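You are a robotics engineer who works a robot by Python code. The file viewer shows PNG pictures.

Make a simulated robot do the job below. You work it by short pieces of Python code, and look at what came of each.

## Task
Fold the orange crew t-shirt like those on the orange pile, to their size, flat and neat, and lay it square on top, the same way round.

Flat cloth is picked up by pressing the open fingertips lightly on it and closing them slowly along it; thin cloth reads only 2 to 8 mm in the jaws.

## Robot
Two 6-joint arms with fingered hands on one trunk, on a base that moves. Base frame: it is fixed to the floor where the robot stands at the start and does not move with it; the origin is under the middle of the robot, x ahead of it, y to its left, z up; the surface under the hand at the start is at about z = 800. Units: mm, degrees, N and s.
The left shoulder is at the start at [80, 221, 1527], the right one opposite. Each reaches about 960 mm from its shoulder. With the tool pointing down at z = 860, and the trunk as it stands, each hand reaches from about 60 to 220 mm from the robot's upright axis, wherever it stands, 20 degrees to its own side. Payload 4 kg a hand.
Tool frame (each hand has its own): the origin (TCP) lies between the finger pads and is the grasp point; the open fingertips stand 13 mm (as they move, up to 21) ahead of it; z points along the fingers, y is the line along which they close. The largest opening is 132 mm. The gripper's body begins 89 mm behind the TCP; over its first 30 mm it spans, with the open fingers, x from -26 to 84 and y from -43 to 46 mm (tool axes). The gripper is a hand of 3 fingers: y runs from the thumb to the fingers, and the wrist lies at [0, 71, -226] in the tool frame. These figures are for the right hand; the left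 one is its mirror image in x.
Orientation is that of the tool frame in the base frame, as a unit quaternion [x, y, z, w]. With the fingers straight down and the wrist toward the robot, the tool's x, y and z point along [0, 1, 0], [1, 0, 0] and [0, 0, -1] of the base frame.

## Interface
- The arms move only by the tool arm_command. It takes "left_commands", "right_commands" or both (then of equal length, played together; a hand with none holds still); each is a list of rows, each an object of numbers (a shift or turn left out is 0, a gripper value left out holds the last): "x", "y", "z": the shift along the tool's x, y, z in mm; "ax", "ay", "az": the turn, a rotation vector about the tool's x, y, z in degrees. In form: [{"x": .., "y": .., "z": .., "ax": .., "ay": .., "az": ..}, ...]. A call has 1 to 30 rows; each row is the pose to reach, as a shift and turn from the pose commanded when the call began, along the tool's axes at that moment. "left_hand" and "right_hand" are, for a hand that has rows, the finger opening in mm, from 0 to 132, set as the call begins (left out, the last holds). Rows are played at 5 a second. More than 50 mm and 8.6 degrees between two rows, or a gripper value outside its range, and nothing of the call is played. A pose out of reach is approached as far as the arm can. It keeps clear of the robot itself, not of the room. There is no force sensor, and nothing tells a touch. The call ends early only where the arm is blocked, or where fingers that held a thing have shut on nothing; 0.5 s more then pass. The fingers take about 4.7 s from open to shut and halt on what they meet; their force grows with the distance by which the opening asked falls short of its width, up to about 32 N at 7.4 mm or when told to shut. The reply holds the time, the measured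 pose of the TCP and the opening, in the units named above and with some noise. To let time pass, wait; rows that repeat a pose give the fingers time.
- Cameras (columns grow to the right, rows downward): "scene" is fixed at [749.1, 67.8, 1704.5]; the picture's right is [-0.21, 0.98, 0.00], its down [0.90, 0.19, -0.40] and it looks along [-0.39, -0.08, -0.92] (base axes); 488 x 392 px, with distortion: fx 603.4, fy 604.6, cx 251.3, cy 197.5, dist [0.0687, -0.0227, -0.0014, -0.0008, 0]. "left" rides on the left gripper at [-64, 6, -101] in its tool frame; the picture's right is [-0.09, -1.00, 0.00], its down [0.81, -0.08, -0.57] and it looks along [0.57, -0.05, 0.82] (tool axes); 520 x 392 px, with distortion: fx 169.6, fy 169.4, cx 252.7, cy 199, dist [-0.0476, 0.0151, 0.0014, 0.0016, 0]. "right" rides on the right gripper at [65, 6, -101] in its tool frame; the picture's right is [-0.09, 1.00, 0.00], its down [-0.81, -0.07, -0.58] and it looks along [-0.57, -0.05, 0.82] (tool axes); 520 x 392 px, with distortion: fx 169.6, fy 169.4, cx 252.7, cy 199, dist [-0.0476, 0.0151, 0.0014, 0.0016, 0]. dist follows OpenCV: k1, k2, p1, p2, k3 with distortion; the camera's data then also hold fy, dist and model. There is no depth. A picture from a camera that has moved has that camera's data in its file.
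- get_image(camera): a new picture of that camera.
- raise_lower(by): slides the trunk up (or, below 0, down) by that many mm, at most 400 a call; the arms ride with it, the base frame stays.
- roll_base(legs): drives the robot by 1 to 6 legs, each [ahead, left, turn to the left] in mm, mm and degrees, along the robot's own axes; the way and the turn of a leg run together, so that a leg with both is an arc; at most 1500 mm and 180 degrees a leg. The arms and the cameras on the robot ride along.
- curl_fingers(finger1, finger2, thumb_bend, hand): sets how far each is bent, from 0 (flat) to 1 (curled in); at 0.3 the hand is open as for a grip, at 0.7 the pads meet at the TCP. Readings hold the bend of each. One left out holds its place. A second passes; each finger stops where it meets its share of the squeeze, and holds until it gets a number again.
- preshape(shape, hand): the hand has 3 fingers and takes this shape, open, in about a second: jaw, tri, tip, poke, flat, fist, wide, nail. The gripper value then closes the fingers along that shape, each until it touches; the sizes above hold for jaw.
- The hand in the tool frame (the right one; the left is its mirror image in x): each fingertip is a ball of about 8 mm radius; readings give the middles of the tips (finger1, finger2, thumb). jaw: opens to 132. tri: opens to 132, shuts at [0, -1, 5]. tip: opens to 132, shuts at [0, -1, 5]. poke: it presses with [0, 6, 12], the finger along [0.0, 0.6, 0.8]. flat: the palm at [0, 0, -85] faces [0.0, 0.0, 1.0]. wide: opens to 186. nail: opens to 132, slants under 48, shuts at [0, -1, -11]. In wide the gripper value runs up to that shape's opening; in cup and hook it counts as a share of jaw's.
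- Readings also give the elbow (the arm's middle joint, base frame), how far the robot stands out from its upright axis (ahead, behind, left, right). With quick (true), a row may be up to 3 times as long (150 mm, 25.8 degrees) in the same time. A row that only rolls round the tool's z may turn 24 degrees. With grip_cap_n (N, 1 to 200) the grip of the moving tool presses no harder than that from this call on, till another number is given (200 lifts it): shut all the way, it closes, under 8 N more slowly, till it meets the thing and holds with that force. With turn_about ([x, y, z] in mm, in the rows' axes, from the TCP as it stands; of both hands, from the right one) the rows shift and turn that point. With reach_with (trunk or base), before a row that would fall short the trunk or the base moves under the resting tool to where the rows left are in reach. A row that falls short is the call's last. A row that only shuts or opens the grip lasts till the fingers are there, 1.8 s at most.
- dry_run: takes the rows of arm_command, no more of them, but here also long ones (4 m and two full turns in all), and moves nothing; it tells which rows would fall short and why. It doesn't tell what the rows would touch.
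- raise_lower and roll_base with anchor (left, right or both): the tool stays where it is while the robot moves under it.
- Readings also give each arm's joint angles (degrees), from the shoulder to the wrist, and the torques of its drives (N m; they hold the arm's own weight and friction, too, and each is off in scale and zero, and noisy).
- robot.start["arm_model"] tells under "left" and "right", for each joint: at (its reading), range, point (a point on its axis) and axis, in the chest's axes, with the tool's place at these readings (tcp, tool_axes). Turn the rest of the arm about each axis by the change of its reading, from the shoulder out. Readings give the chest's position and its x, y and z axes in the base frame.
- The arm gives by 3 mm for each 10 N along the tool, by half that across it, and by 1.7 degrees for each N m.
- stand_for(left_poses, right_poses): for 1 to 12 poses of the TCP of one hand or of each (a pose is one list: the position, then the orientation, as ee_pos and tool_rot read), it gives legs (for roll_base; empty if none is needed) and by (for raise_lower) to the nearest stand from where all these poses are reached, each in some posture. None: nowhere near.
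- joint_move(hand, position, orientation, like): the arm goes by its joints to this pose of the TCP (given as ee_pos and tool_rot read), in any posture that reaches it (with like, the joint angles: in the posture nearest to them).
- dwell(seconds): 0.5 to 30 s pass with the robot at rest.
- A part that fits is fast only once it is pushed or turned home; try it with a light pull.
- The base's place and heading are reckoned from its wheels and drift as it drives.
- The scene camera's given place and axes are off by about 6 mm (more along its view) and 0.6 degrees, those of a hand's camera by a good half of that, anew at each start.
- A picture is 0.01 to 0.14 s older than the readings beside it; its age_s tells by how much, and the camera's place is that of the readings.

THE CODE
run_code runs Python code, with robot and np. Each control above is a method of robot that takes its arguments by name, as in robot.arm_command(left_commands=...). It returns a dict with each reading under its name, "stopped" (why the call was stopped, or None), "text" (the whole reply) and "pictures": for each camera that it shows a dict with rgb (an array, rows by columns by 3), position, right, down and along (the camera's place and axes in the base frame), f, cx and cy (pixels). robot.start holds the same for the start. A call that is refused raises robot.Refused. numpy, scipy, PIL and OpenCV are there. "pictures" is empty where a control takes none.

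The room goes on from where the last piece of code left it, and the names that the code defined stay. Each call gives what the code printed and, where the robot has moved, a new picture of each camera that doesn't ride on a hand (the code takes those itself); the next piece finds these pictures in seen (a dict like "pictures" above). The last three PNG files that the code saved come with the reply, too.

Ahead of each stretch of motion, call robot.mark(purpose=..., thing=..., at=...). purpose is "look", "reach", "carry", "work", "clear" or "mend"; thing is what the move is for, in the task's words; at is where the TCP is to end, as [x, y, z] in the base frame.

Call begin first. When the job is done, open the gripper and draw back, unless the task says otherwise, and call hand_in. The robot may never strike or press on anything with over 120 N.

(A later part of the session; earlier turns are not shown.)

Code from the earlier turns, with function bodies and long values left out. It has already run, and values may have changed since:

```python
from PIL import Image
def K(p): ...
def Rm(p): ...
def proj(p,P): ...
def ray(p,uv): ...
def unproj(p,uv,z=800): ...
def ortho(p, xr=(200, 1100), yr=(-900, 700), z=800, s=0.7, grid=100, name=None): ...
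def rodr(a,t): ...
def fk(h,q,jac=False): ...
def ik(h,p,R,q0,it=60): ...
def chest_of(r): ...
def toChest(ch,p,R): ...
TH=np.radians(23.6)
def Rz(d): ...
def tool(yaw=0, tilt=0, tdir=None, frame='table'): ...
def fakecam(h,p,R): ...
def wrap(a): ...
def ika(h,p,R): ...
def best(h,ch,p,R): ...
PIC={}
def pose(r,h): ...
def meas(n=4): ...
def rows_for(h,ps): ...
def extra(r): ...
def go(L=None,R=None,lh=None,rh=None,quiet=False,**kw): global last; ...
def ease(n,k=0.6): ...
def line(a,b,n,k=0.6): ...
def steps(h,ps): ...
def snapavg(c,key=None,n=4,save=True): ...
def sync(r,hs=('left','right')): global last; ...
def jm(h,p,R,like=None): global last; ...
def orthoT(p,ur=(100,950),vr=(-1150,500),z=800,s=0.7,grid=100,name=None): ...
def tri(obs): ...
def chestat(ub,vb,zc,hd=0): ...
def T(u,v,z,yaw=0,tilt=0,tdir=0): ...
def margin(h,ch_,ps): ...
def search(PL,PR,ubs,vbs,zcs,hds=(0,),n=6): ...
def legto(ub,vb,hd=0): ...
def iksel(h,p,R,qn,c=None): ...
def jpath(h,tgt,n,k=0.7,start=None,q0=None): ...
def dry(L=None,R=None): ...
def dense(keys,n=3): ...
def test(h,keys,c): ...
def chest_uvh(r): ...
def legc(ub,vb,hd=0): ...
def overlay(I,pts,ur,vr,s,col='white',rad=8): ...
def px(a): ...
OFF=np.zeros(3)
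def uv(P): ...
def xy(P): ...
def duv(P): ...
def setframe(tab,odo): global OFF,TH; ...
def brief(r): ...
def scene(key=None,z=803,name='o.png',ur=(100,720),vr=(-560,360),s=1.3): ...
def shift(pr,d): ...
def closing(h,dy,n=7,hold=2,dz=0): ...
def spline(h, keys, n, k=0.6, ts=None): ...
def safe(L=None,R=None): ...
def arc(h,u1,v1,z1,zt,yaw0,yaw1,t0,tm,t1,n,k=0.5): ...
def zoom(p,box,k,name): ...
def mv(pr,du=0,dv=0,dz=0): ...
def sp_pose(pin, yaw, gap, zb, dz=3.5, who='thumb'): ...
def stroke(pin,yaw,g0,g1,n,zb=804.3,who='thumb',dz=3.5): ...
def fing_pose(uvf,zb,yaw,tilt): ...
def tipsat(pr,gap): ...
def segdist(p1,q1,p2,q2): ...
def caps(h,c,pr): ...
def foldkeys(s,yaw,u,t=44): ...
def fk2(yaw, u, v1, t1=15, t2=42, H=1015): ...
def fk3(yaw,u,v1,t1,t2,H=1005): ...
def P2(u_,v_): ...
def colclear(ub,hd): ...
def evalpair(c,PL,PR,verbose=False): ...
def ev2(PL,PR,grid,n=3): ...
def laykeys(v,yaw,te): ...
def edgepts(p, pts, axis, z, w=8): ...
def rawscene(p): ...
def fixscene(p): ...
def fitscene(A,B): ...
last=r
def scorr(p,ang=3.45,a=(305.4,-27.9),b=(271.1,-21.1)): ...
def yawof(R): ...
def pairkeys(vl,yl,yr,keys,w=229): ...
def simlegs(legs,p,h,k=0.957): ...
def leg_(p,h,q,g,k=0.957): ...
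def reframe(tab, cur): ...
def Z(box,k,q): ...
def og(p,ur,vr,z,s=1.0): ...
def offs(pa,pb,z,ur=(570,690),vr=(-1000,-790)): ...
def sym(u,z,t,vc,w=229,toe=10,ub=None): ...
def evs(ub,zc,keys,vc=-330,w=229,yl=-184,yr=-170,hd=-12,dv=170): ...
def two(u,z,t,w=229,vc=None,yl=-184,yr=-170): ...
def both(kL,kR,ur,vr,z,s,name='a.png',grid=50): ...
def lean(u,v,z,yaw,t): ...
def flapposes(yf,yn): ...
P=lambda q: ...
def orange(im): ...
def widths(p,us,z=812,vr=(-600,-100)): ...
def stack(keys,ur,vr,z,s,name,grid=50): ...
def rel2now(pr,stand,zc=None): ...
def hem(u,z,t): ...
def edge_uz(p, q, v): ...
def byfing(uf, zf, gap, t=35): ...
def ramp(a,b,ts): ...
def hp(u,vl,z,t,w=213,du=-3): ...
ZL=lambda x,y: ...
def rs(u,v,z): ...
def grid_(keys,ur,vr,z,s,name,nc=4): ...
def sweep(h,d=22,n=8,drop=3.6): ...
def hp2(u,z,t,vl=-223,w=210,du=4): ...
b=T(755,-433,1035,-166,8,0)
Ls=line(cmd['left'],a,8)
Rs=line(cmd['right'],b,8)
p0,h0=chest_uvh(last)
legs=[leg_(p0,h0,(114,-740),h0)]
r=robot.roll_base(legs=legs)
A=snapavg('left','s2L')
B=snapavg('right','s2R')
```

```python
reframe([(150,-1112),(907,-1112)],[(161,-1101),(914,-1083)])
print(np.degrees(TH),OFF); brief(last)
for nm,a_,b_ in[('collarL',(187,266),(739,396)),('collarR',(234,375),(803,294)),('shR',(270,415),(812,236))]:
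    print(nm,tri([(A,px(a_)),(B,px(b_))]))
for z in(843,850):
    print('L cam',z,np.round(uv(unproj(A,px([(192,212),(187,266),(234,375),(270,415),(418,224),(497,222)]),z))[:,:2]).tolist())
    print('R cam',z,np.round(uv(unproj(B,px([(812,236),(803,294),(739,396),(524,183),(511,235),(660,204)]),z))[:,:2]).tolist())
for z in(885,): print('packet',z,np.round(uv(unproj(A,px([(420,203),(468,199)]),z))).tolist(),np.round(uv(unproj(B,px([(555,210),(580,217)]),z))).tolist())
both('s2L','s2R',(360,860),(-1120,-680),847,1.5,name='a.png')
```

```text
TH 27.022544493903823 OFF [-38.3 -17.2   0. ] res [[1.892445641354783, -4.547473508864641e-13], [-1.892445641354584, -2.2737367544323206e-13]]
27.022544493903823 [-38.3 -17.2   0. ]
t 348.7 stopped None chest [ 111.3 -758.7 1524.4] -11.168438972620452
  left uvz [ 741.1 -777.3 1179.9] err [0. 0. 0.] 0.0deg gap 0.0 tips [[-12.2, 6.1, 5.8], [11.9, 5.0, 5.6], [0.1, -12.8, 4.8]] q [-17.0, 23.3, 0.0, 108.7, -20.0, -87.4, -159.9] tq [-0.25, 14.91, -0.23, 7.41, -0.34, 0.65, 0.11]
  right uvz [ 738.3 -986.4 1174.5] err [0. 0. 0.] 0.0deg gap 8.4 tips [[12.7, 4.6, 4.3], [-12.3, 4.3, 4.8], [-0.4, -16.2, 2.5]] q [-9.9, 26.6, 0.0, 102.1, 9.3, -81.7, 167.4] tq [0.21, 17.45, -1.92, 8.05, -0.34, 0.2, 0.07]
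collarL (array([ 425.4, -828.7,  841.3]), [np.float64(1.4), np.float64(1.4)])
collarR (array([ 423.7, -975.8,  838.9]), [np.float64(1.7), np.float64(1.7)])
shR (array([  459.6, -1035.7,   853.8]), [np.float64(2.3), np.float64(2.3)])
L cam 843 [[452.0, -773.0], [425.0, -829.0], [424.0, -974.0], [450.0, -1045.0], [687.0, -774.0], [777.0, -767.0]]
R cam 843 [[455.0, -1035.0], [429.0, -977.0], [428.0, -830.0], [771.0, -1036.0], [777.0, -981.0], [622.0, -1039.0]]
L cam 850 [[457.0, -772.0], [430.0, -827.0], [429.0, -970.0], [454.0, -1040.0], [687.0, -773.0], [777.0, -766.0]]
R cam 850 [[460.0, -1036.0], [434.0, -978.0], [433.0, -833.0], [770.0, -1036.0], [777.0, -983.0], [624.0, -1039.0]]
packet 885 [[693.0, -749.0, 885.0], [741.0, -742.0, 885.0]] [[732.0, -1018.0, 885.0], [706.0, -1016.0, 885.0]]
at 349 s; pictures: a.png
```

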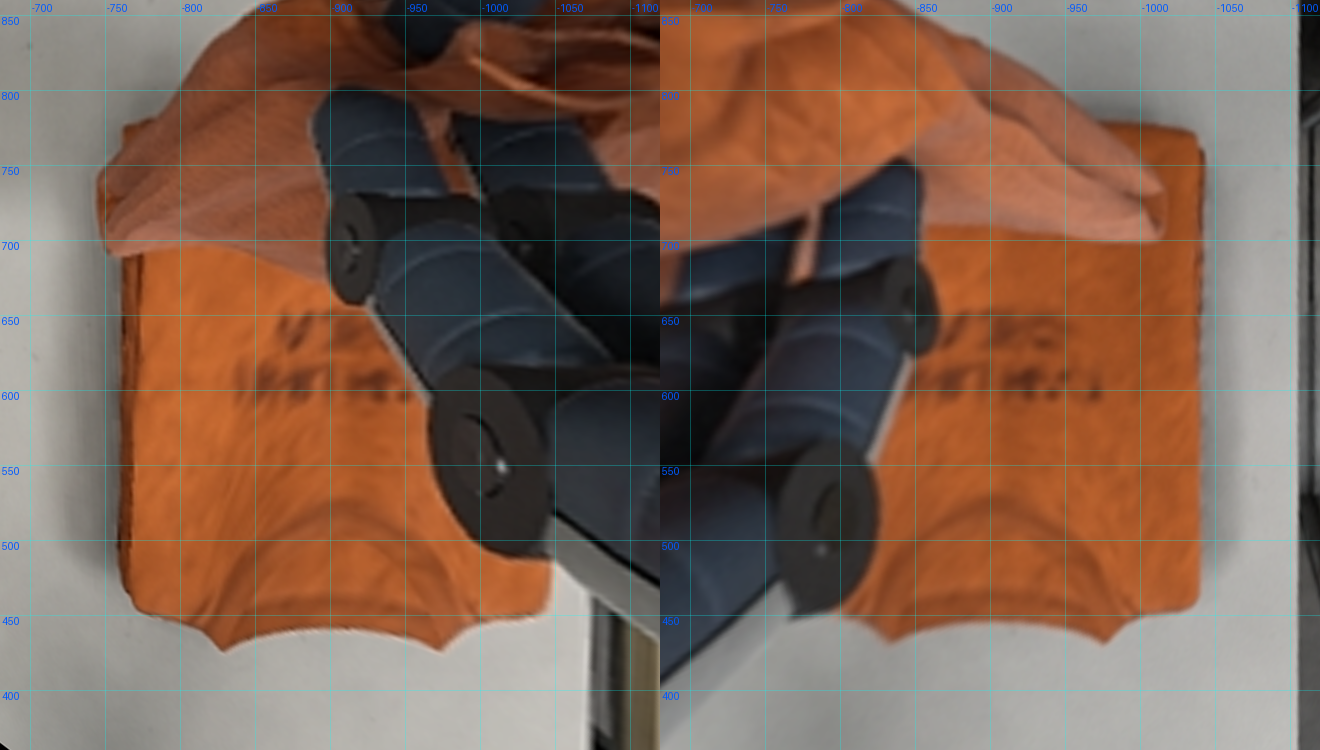

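```python
ch=chest_of(last)
def hp3(u,z,t,du=0,dz=-10,vc=-902.5,w=209): return T(u,vc+w/2,z,-180,t,0),T(u+du,vc-w/2,z+dz,-166,t,0)
K=[hp3(795,1178,11,dz=-7),hp3(826,1160,14),hp3(830,1130,15)]
Ls=spline('left',[k[0] for k in K],11); Rs=spline('right',[k[1] for k in K],11)
print(evalpair(ch,Ls,Rs))
for k in[(745,1100,20),(660,1050,28),(550,950,42),(505,900,50),(488,882,55)]:
    a,b=hp3(*k); print(k,evalpair(ch,[a],[b]),best('left',ch,*a),best('right',ch,*b))
robot.mark(purpose='carry',thing='folded orange t-shirt',at=[float(x) for x in Rs[-1][0]])
if safe(Ls,Rs) and evalpair(ch,Ls,Rs)[3]>25:
    r=go(Ls,Rs)
    if r['stopped']: sync(r)
A=snapavg('left','s3L'); B=snapavg('right','s3R')
both('s3L','s3R',(560,900),(-1120,-680),847,1.5,name='a.png')
```

```text
(5.4, 96, 270, 39, 338)
(745, 1100, 20) (13.7, 97, 205, 126, 307) (505, 24, [-22, 13, 0, 103, -31, -64, -148]) (525, 14, [-7, 15, 0, 99, 15, -56, 158])
(660, 1050, 28) (21.7, 97, 125, 215, 277) (473, 37, [-31, -3, 0, 110, -48, -57, -130]) (476, 22, [-6, -4, 0, 110, 22, -41, 150])
(550, 950, 42) (41.9, 98, 48, 331, 163) (528, 49, [-52, -16, 0, 98, -85, -63, -85]) (508, 42, [-2, -24, 0, 103, 98, -18, 69])
(505, 900, 50) (17.7, 98, 37, 379, 103) (589, 38, [-64, -14, 0, 83, -96, -77, -67]) (563, 26, [2, -27, 0, 90, 138, -34, 26])
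(488, 882, 55) (9.0, 98, 32, 398, 77) (621, 30, [-70, -12, 0, 73, -99, -85, -60]) (593, 19, [4, -26, 0, 82, 145, -46, 17])
dry True [(14.9, 1.1), (15.4, 1.1)] 
t 351.8 stopped None chest [ 111.9 -757.8 1524.4] -11.161361892520778
  left uvz [ 830.  -797.2 1129.7] err [-0.   0.8 -0.3] 0.2deg gap 0.0 tips [[-12.2, 6.1, 5.8], [11.9, 5.0, 5.6], [0.1, -12.8, 4.8]] q [-15.8, 27.5, 0.0, 89.6, -23.6, -66.9, -154.0] tq [-0.49, 16.86, 0.22, 8.13, -0.36, 0.84, 0.12]
  right uvz [  830.3 -1006.3  1120.3] err [0.3 0.7 0.3] 0.2deg gap 8.0 tips [[12.7, 4.6, 4.3], [-12.3, 4.3, 4.8], [-0.4, -16.2, 2.5]] q [-7.8, 31.8, 0.0, 80.9, 13.4, -59.5, 160.2] tq [0.4, 19.7, -1.93, 8.3, -0.38, 0.41, 0.05]
["left joints allow a turn about the tool's z of: [10.0, -90.0]", "right joints allow a turn about the tool's z of: [10.0, -330.0]"]
at 352 s; pictures: scene, left.png, right.png, a.png
```

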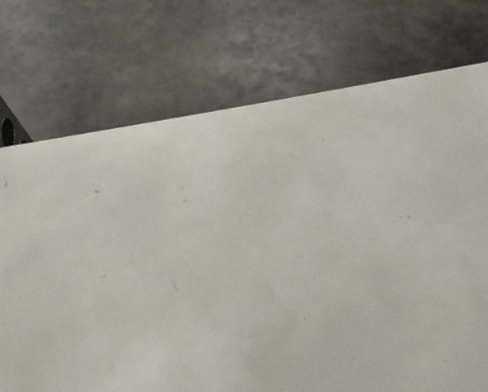

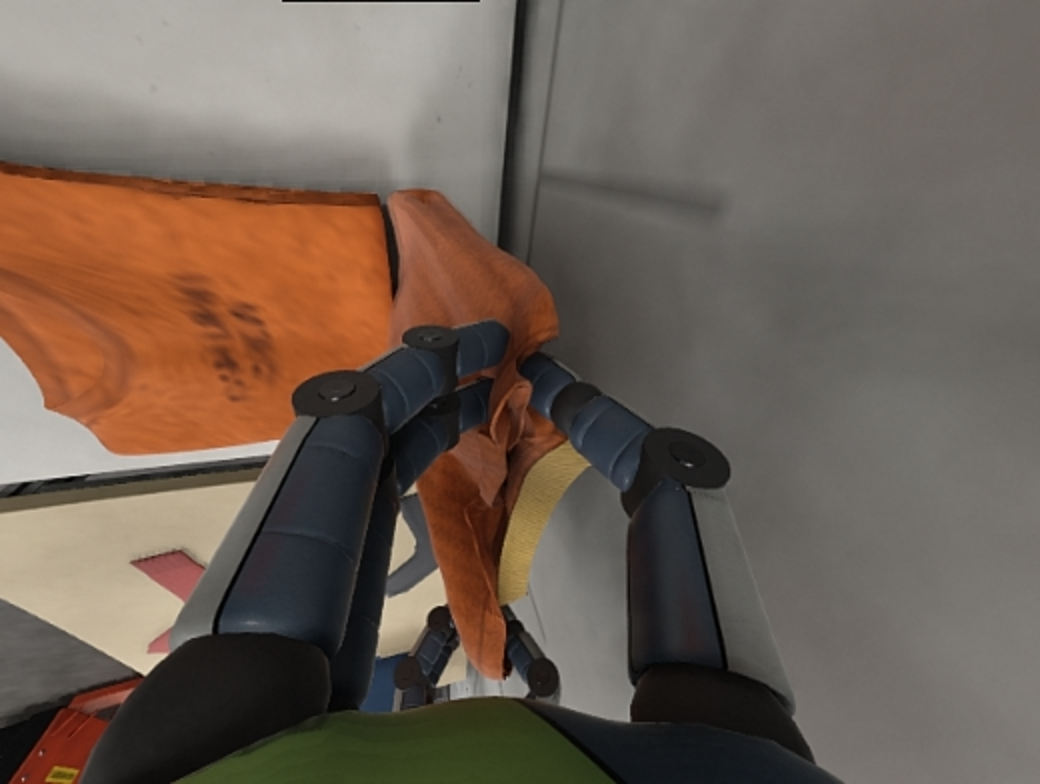

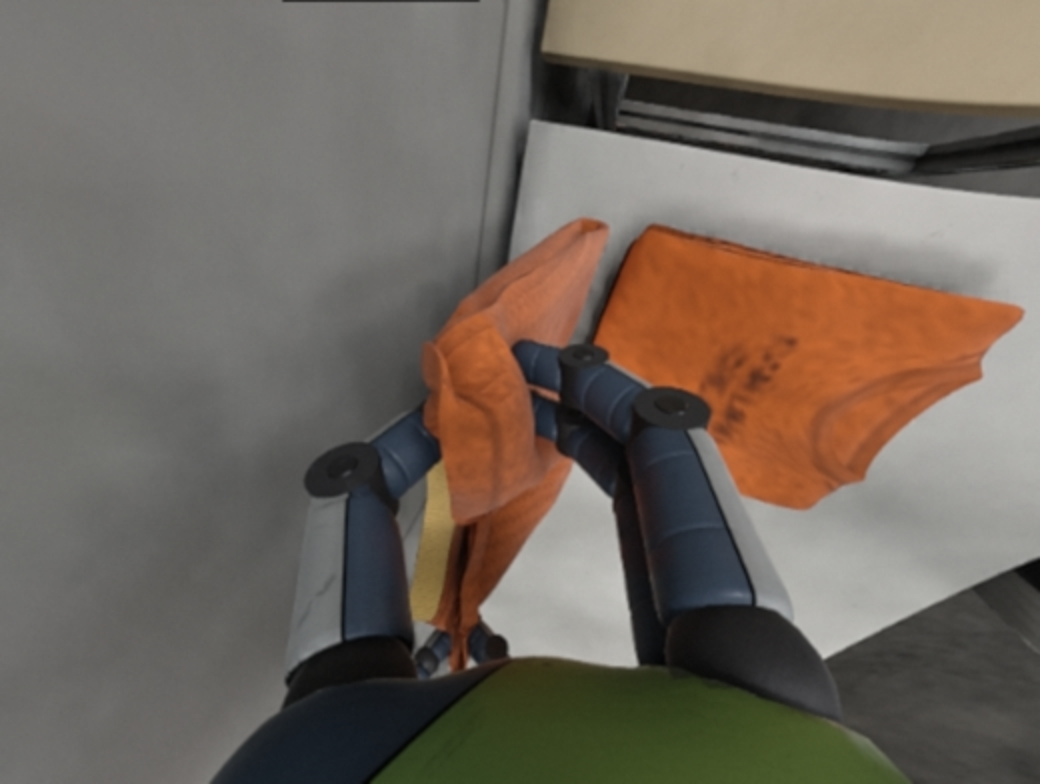

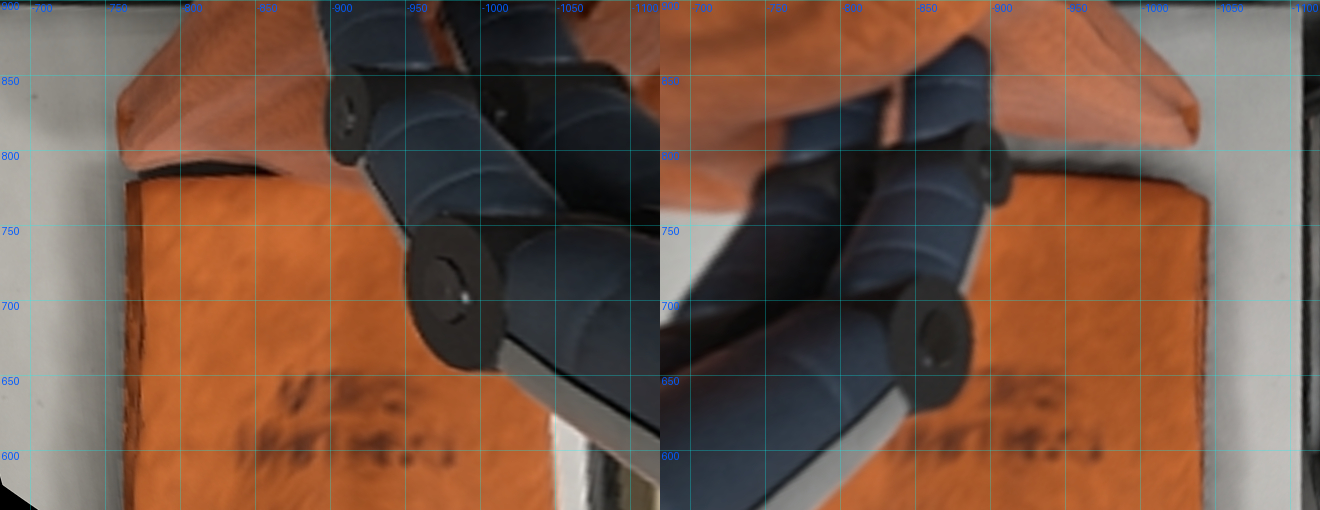

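```python
K=[hp3(808,1113,17,du=1,dz=-12,vc=-904),hp3(745,1090,21,du=3,dz=-12,vc=-905),hp3(665,1042,29,du=6,dz=-10,vc=-905)]
Ls=spline('left',[k[0] for k in K],14); Rs=spline('right',[k[1] for k in K],14)
print(evalpair(ch,Ls,Rs))
robot.mark(purpose='carry',thing='folded orange t-shirt',at=[float(x) for x in Rs[-1][0]])
if safe(Ls,Rs):
    r=go(Ls,Rs)
    if r['stopped']: sync(r)
A=snapavg('left','s4L'); B=snapavg('right','s4R')
both('s4L','s4R',(460,900),(-1120,-680),855,1.5,name='a.png')
```

```text
(12.6, 97, 126, 44, 268)
dry True [(18.1, 1.4), (17.8, 1.5)] 
t 355.7 stopped None chest [ 108.9 -757.3 1524.4] -11.155850456249254
  left uvz [ 665.2 -799.9 1042.2] err [0.2 0.6 0.2] 0.2deg gap 0.0 tips [[-11.8, 4.4, 6.1], [11.9, 5.0, 5.6], [0.1, -12.8, 4.8]] q [-31.4, -2.7, 0.0, 108.8, -49.7, -55.8, -128.1] tq [-1.26, 8.14, 0.51, 8.26, -0.66, 0.63, 0.17]
  right uvz [  670.6 -1008.9  1032.8] err [-0.4  0.6  0.8] 0.2deg gap 8.0 tips [[12.0, 4.5, 3.2], [-12.3, 4.3, 4.8], [-0.4, -16.2, 2.5]] q [-5.4, -2.9, 0.0, 107.6, 22.8, -39.3, 149.0] tq [0.15, 8.95, -1.97, 8.69, -0.21, 0.43, -0.01]
["left joints allow a turn about the tool's z of: [30.0, -90.0]", "right joints allow a turn about the tool's z of: [10.0, -120.0]"]
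at 356 s; pictures: scene, left.png, right.png, a.png
```

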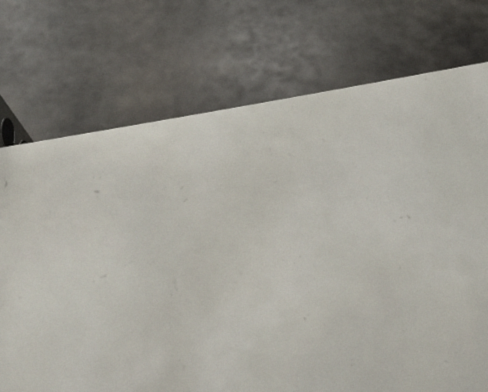

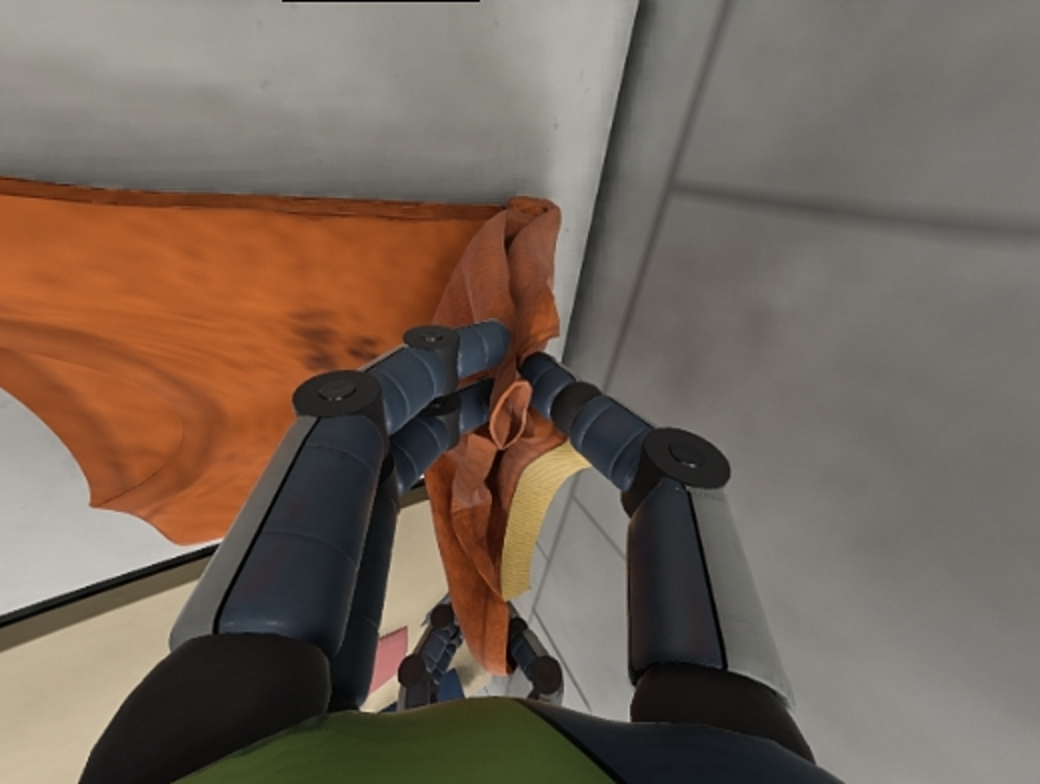

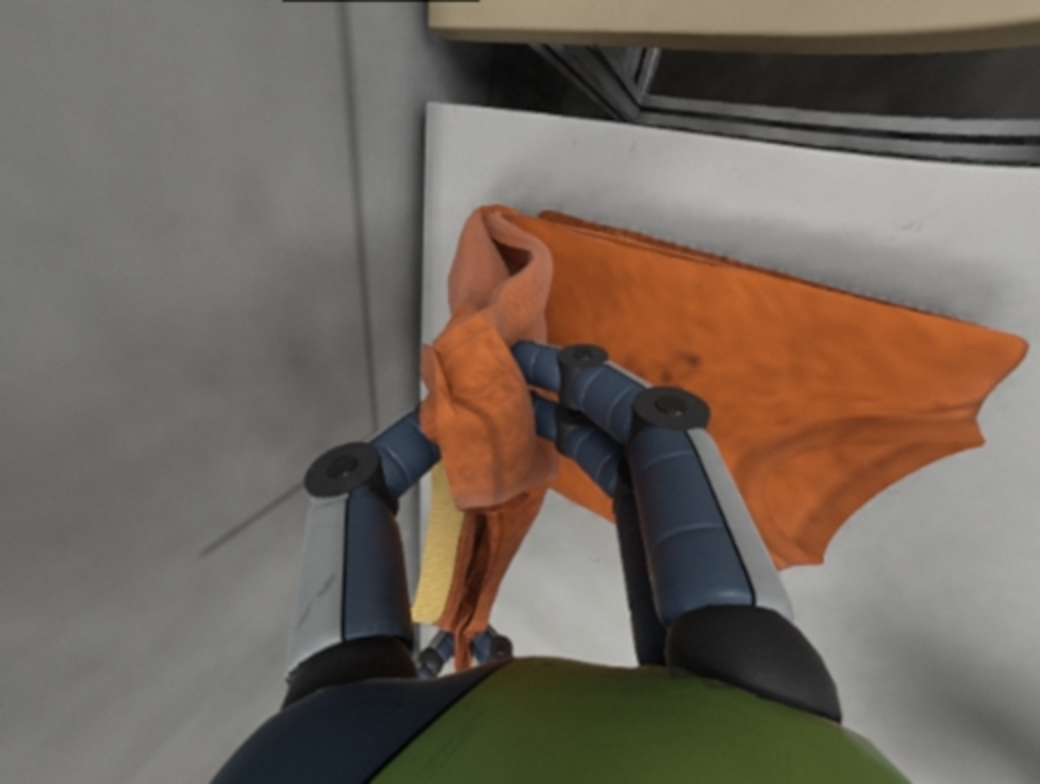

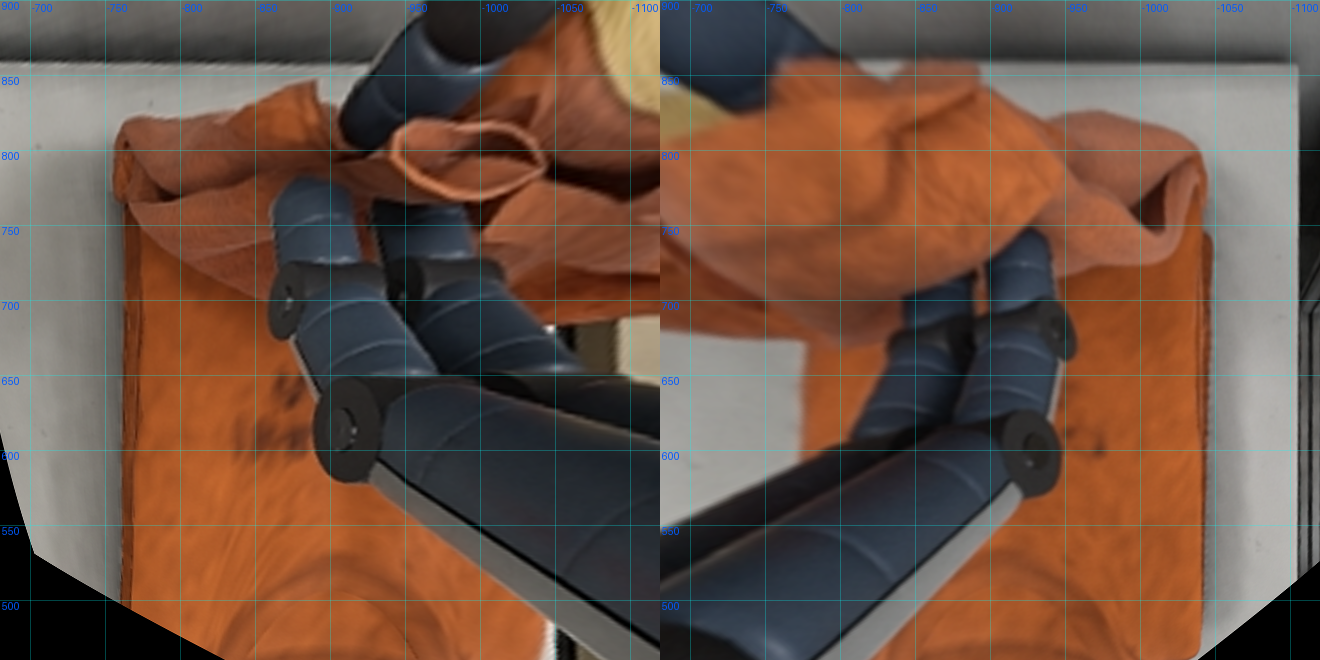

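```python
Image.fromarray(A['rgb']).crop((200,85,300,185)).resize((1000,1000),Image.BICUBIC).save('b.png')
Image.fromarray(B['rgb']).crop((205,85,305,185)).resize((1000,1000),Image.BICUBIC).save('c.png')
print(uv(A['position']),uv(B['position']))
```

```text
[ 611.6 -734.5 1127.4] [  629.5 -1071.8  1125.2]
at 356 s; pictures: b.png, c.png
```

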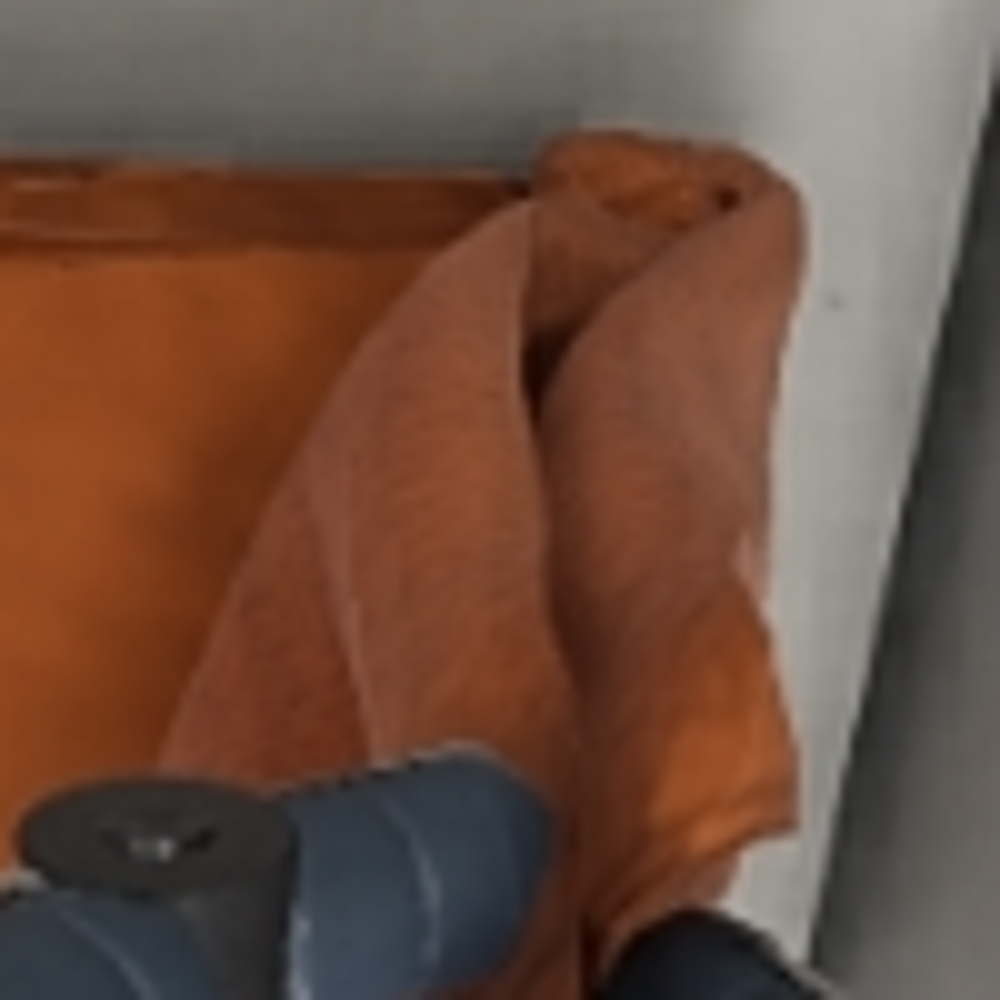

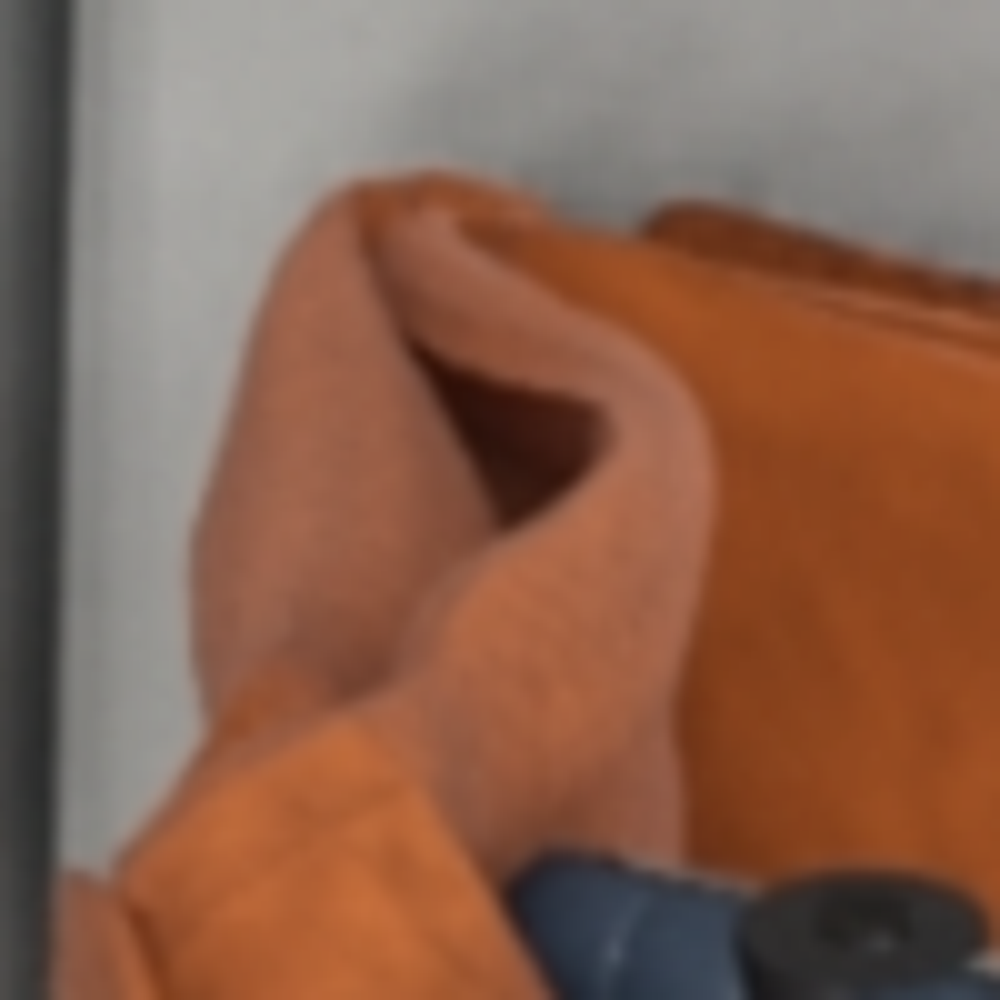

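```python
K=[hp3(590,1008,36,du=9,dz=-8,vc=-905),hp3(530,950,44,du=11,dz=-5,vc=-905)]
Ls=spline('left',[k[0] for k in K],14); Rs=spline('right',[k[1] for k in K],14)
print(evalpair(ch,Ls,Rs))
robot.mark(purpose='carry',thing='folded orange t-shirt',at=[float(x) for x in Rs[-1][0]])
if safe(Ls,Rs):
    r=go(Ls,Rs)
    if r['stopped']: sync(r)
A=snapavg('left','s5L'); B=snapavg('right','s5R')
both('s5L','s5R',(400,860),(-1120,-680),860,1.5,name='a.png')
```

```text
(24.6, 97, 43, 211, 166)
dry True [(14.8, 1.4), (14.2, 1.4)] 
t 359.6 stopped None chest [ 108.  -757.1 1524.4] -11.155850456249254
  left uvz [ 530.1 -799.5  949.4] err [ 0.1  1.  -0.6] 0.2deg gap 0.0 tips [[-11.8, 4.4, 6.1], [11.7, 4.3, 6.2], [0.1, -12.8, 4.8]] q [-57.9, -16.5, 0.0, 97.4, -87.2, -68.5, -82.4] tq [-0.7, 3.4, 0.32, 7.05, -0.76, -0.1, 0.07]
  right uvz [  541.4 -1008.9   945.3] err [0.4 0.6 0.3] 0.3deg gap 8.0 tips [[12.1, 3.5, 3.2], [-11.6, 4.1, 3.9], [-0.4, -16.2, 2.5]] q [-0.6, -26.0, 0.0, 103.8, 103.9, -19.8, 63.0] tq [0.37, 0.99, -1.83, 8.19, -0.1, -0.73, -0.05]
["left joints allow a turn about the tool's z of: [50.0, -280.0]", "right joints allow a turn about the tool's z of: [10.0, -330.0]"]
at 360 s; pictures: scene, left.png, right.png, a.png
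```

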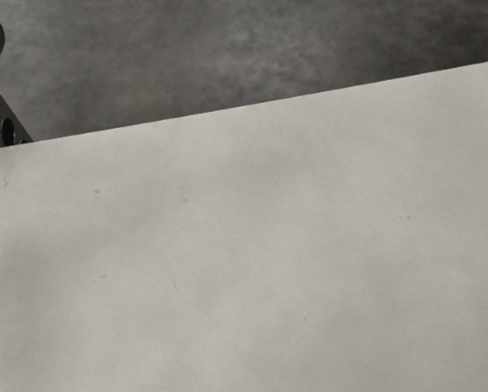

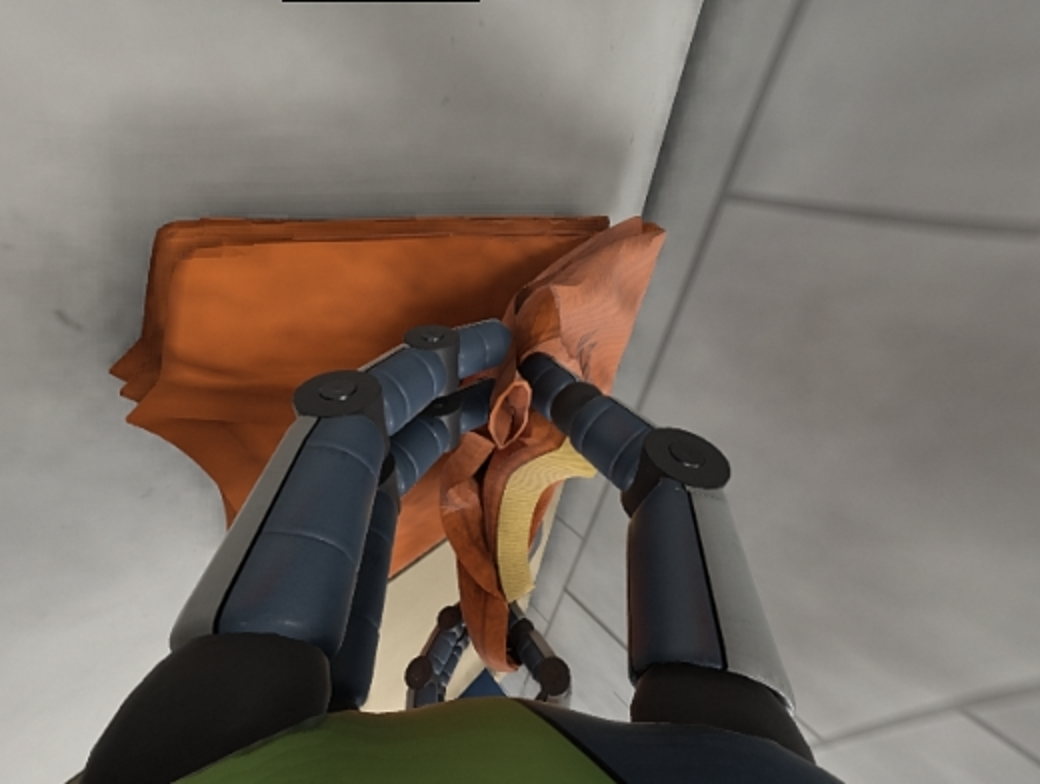

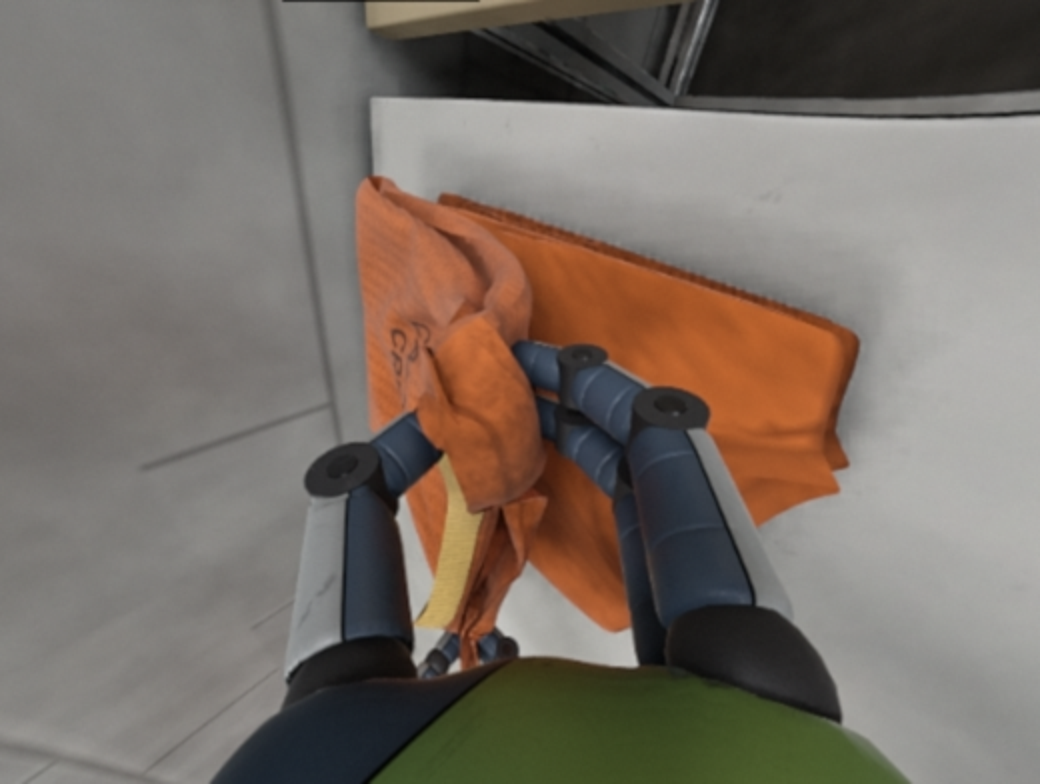

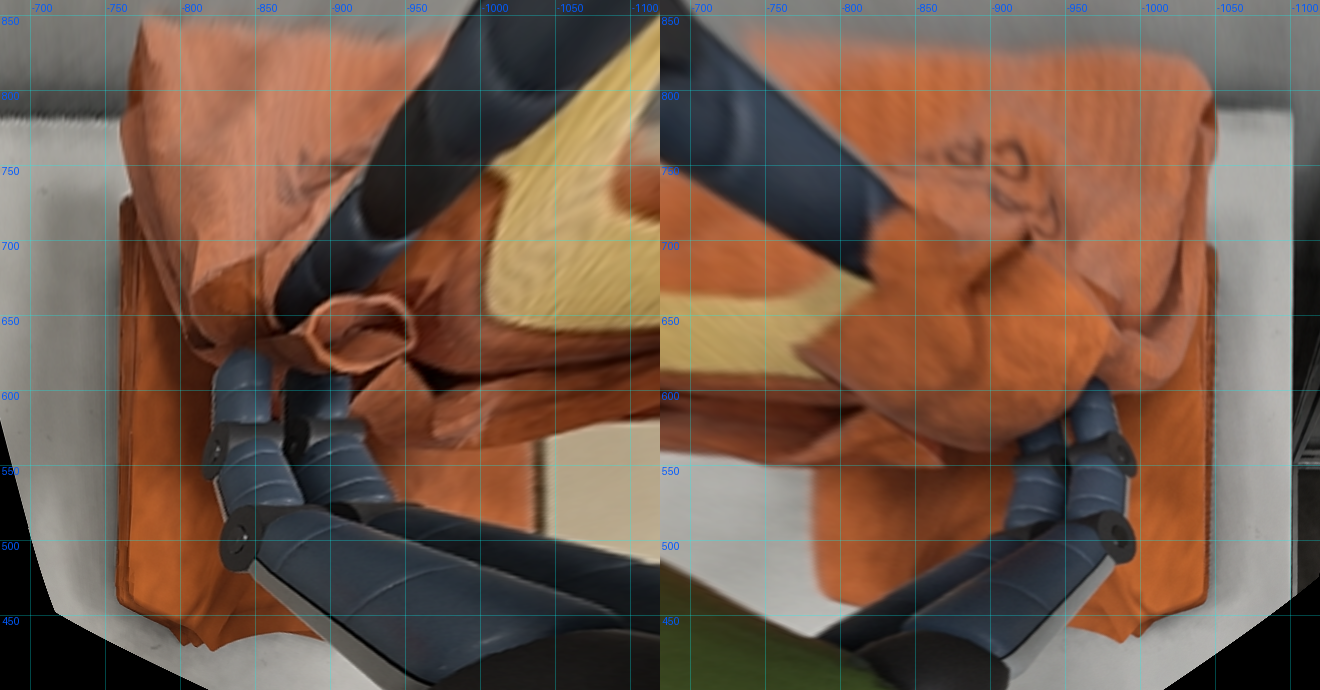

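```python
K=[hp3(500,915,49,du=13,dz=-2,vc=-905),hp3(490,884,52,du=14,dz=0,vc=-905)]
Ls=spline('left',[k[0] for k in K],9); Rs=spline('right',[k[1] for k in K],9)
print(evalpair(ch,Ls,Rs))
robot.mark(purpose='carry',thing='folded orange t-shirt',at=[float(x) for x in Rs[-1][0]])
if safe(Ls,Rs):
    r=go(Ls,Rs)
    if r['stopped']: sync(r)
A=snapavg('left','s6L'); B=snapavg('right','s6R')
both('s6L','s6R',(400,860),(-1120,-680),868,1.5,name='a.png')
print(uv(A['position']),uv(B['position']))
```

```text
(14.7, 98, 35, 345, 95)
dry True [(10.9, 1.2), (10.0, 1.2)] 
t 362.1 stopped None chest [ 107.6 -757.1 1524.4] -11.161361892520778
  left uvz [ 490.2 -799.5  883.9] err [ 0.2  1.  -0.1] 0.2deg gap 0.0 tips [[-11.9, 5.0, 5.0], [11.7, 4.3, 6.2], [0.1, -12.8, 4.8]] q [-69.4, -12.5, 0.0, 76.8, -95.8, -82.4, -63.9] tq [-1.17, 4.46, 0.47, 6.09, -0.75, -0.38, 0.07]
  right uvz [  504.  -1009.    884.5] err [-0.   0.5  0.5] 0.1deg gap 8.0 tips [[12.1, 3.5, 3.2], [-11.6, 4.1, 3.9], [-0.4, -16.2, 2.5]] q [3.5, -26.4, 0.0, 86.9, 139.5, -38.0, 23.5] tq [0.37, 0.12, -1.89, 6.85, -0.31, -1.1, 0.07]
["left joints allow a turn about the tool's z of: [80.0, -250.0]", "right joints allow a turn about the tool's z of: [10.0, -330.0]"]
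[ 407.3 -734.6  941.7] [  429.6 -1072.2   953.8]
at 362 s; pictures: scene, left.png, right.png, a.png
```

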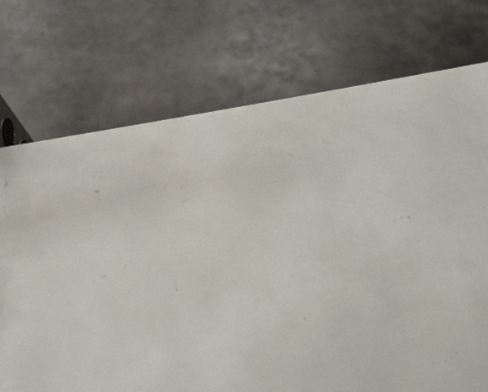

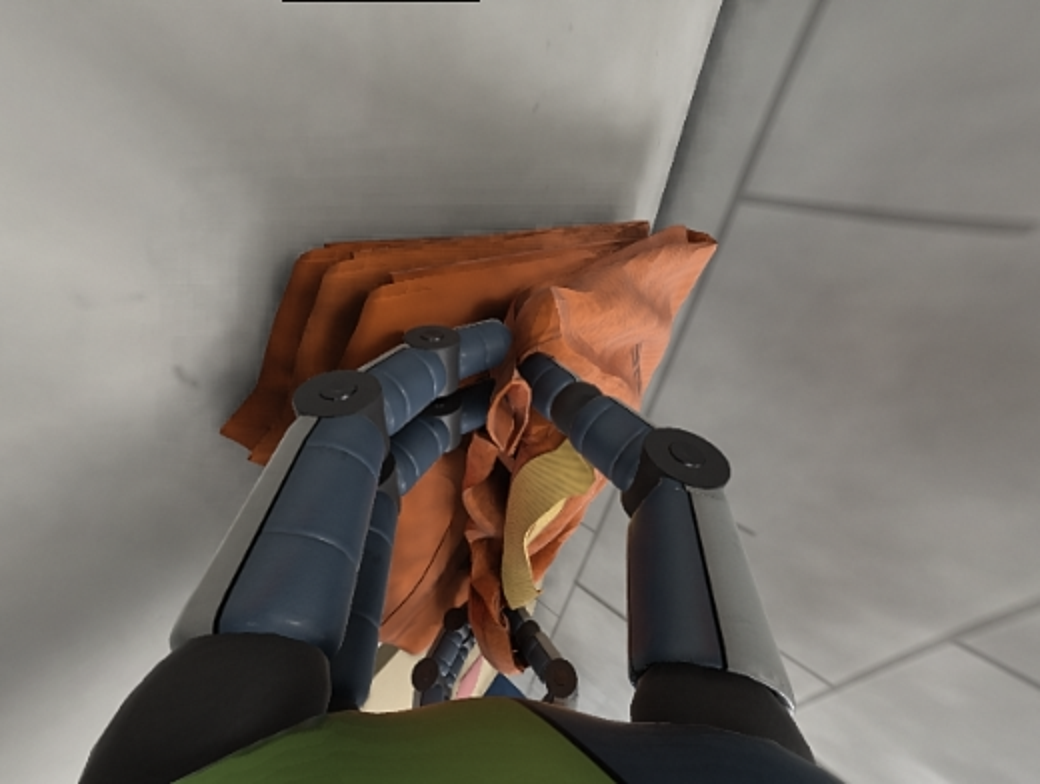

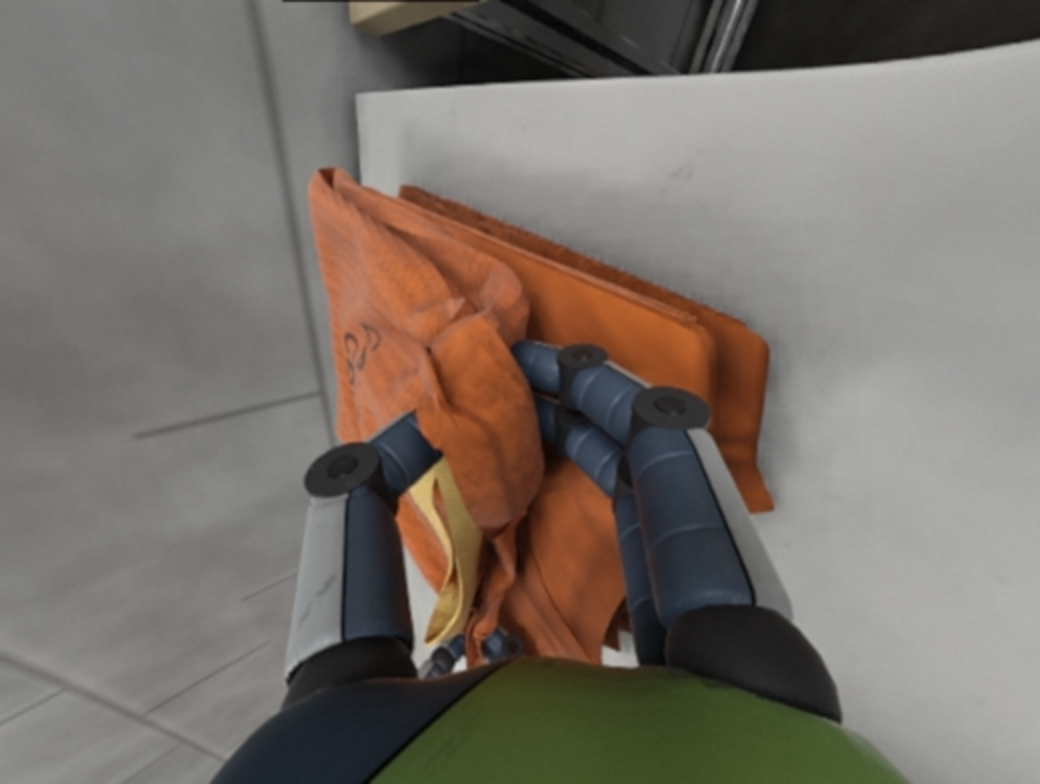

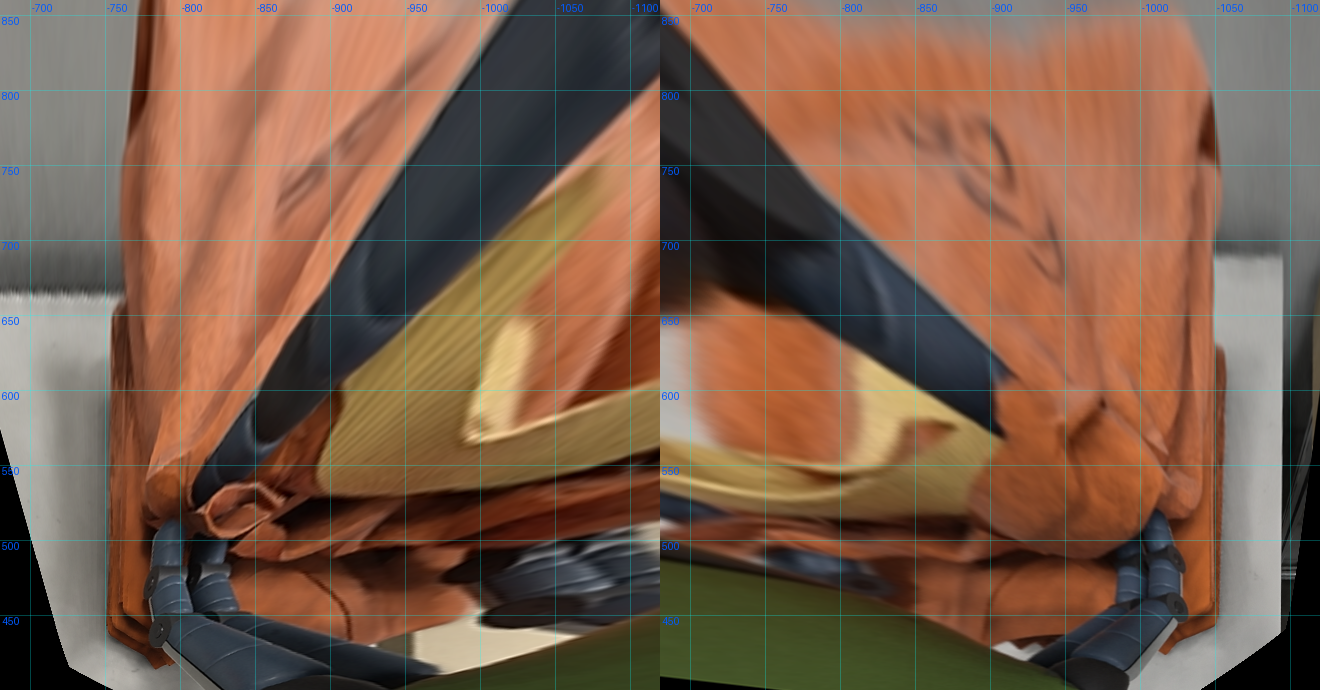

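```python
Image.fromarray(A['rgb']).crop((280,95,380,165)).resize((1200,840),Image.BICUBIC).save('b.png')
Image.fromarray(B['rgb']).crop((140,70,240,140)).resize((1200,840),Image.BICUBIC).save('c.png')
A5,B5=PIC['s5L'],PIC['s5R']
for z in(852,860,870,880,890):
    print(z,'L6',np.round(uv(unproj(A,px([(717,243),(684,226)]),z))[:,:2]).tolist(),'L5',np.round(uv(unproj(A5,px([(666,231),(640,216)]),z))[:,:2]).tolist(),'R6',np.round(uv(unproj(B,px([(320,170),(336,168)]),z))[:,:2]).tolist(),'R5',np.round(uv(unproj(B5,px([(368,178),(384,177)]),z))[:,:2]).tolist())
print(tri([(A,px((717,243))),(A5,px((666,231)))]),tri([(B,px((320,170))),(B5,px((368,178)))]))
print('pile top far-left?',uv(unproj(A,px([(648,221)]),810)),uv(unproj(B,px([(401,186)]),810)))
```

```text
Traceback (most recent call last):
  File "code204", line 5, in <module>
    print(z,'L6',np.round(uv(unproj(A,px([(717,243),(684,226)]),z))[:,:2]).tolist(),'L5',np.round(uv(unproj(A5,px([(666,231),(640,216)]),z))[:,:2]).tolist(),'R6',np.round(uv(unproj(B,px([(320,170),(336,168)]),z))[:,:2]).tolist(),'R5',np.round(uv(unproj(B5,px([(368,178),(384,177)]),z))[:,:2]).tolist())
                             ~~~~~~^^^^^^^^^^^^^^^^^^^^^^^^^^^^^^^
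  File "code2", line 22, in unproj
    d=ray(p,uv); t=(z-p['position'][2])/d[:,2]
  File "code2", line 18, in ray
    n=cv2.undistortPointsIter(np.array(uv,float).reshape(-1,1,2),K(p),np.array(p['dist'],float),None,None,(3,100,1e-9)).reshape(-1,2)
                                                                 ~^^^
TypeError: 'list' object is not callable
at 362 s; pictures: b.png, c.png
```

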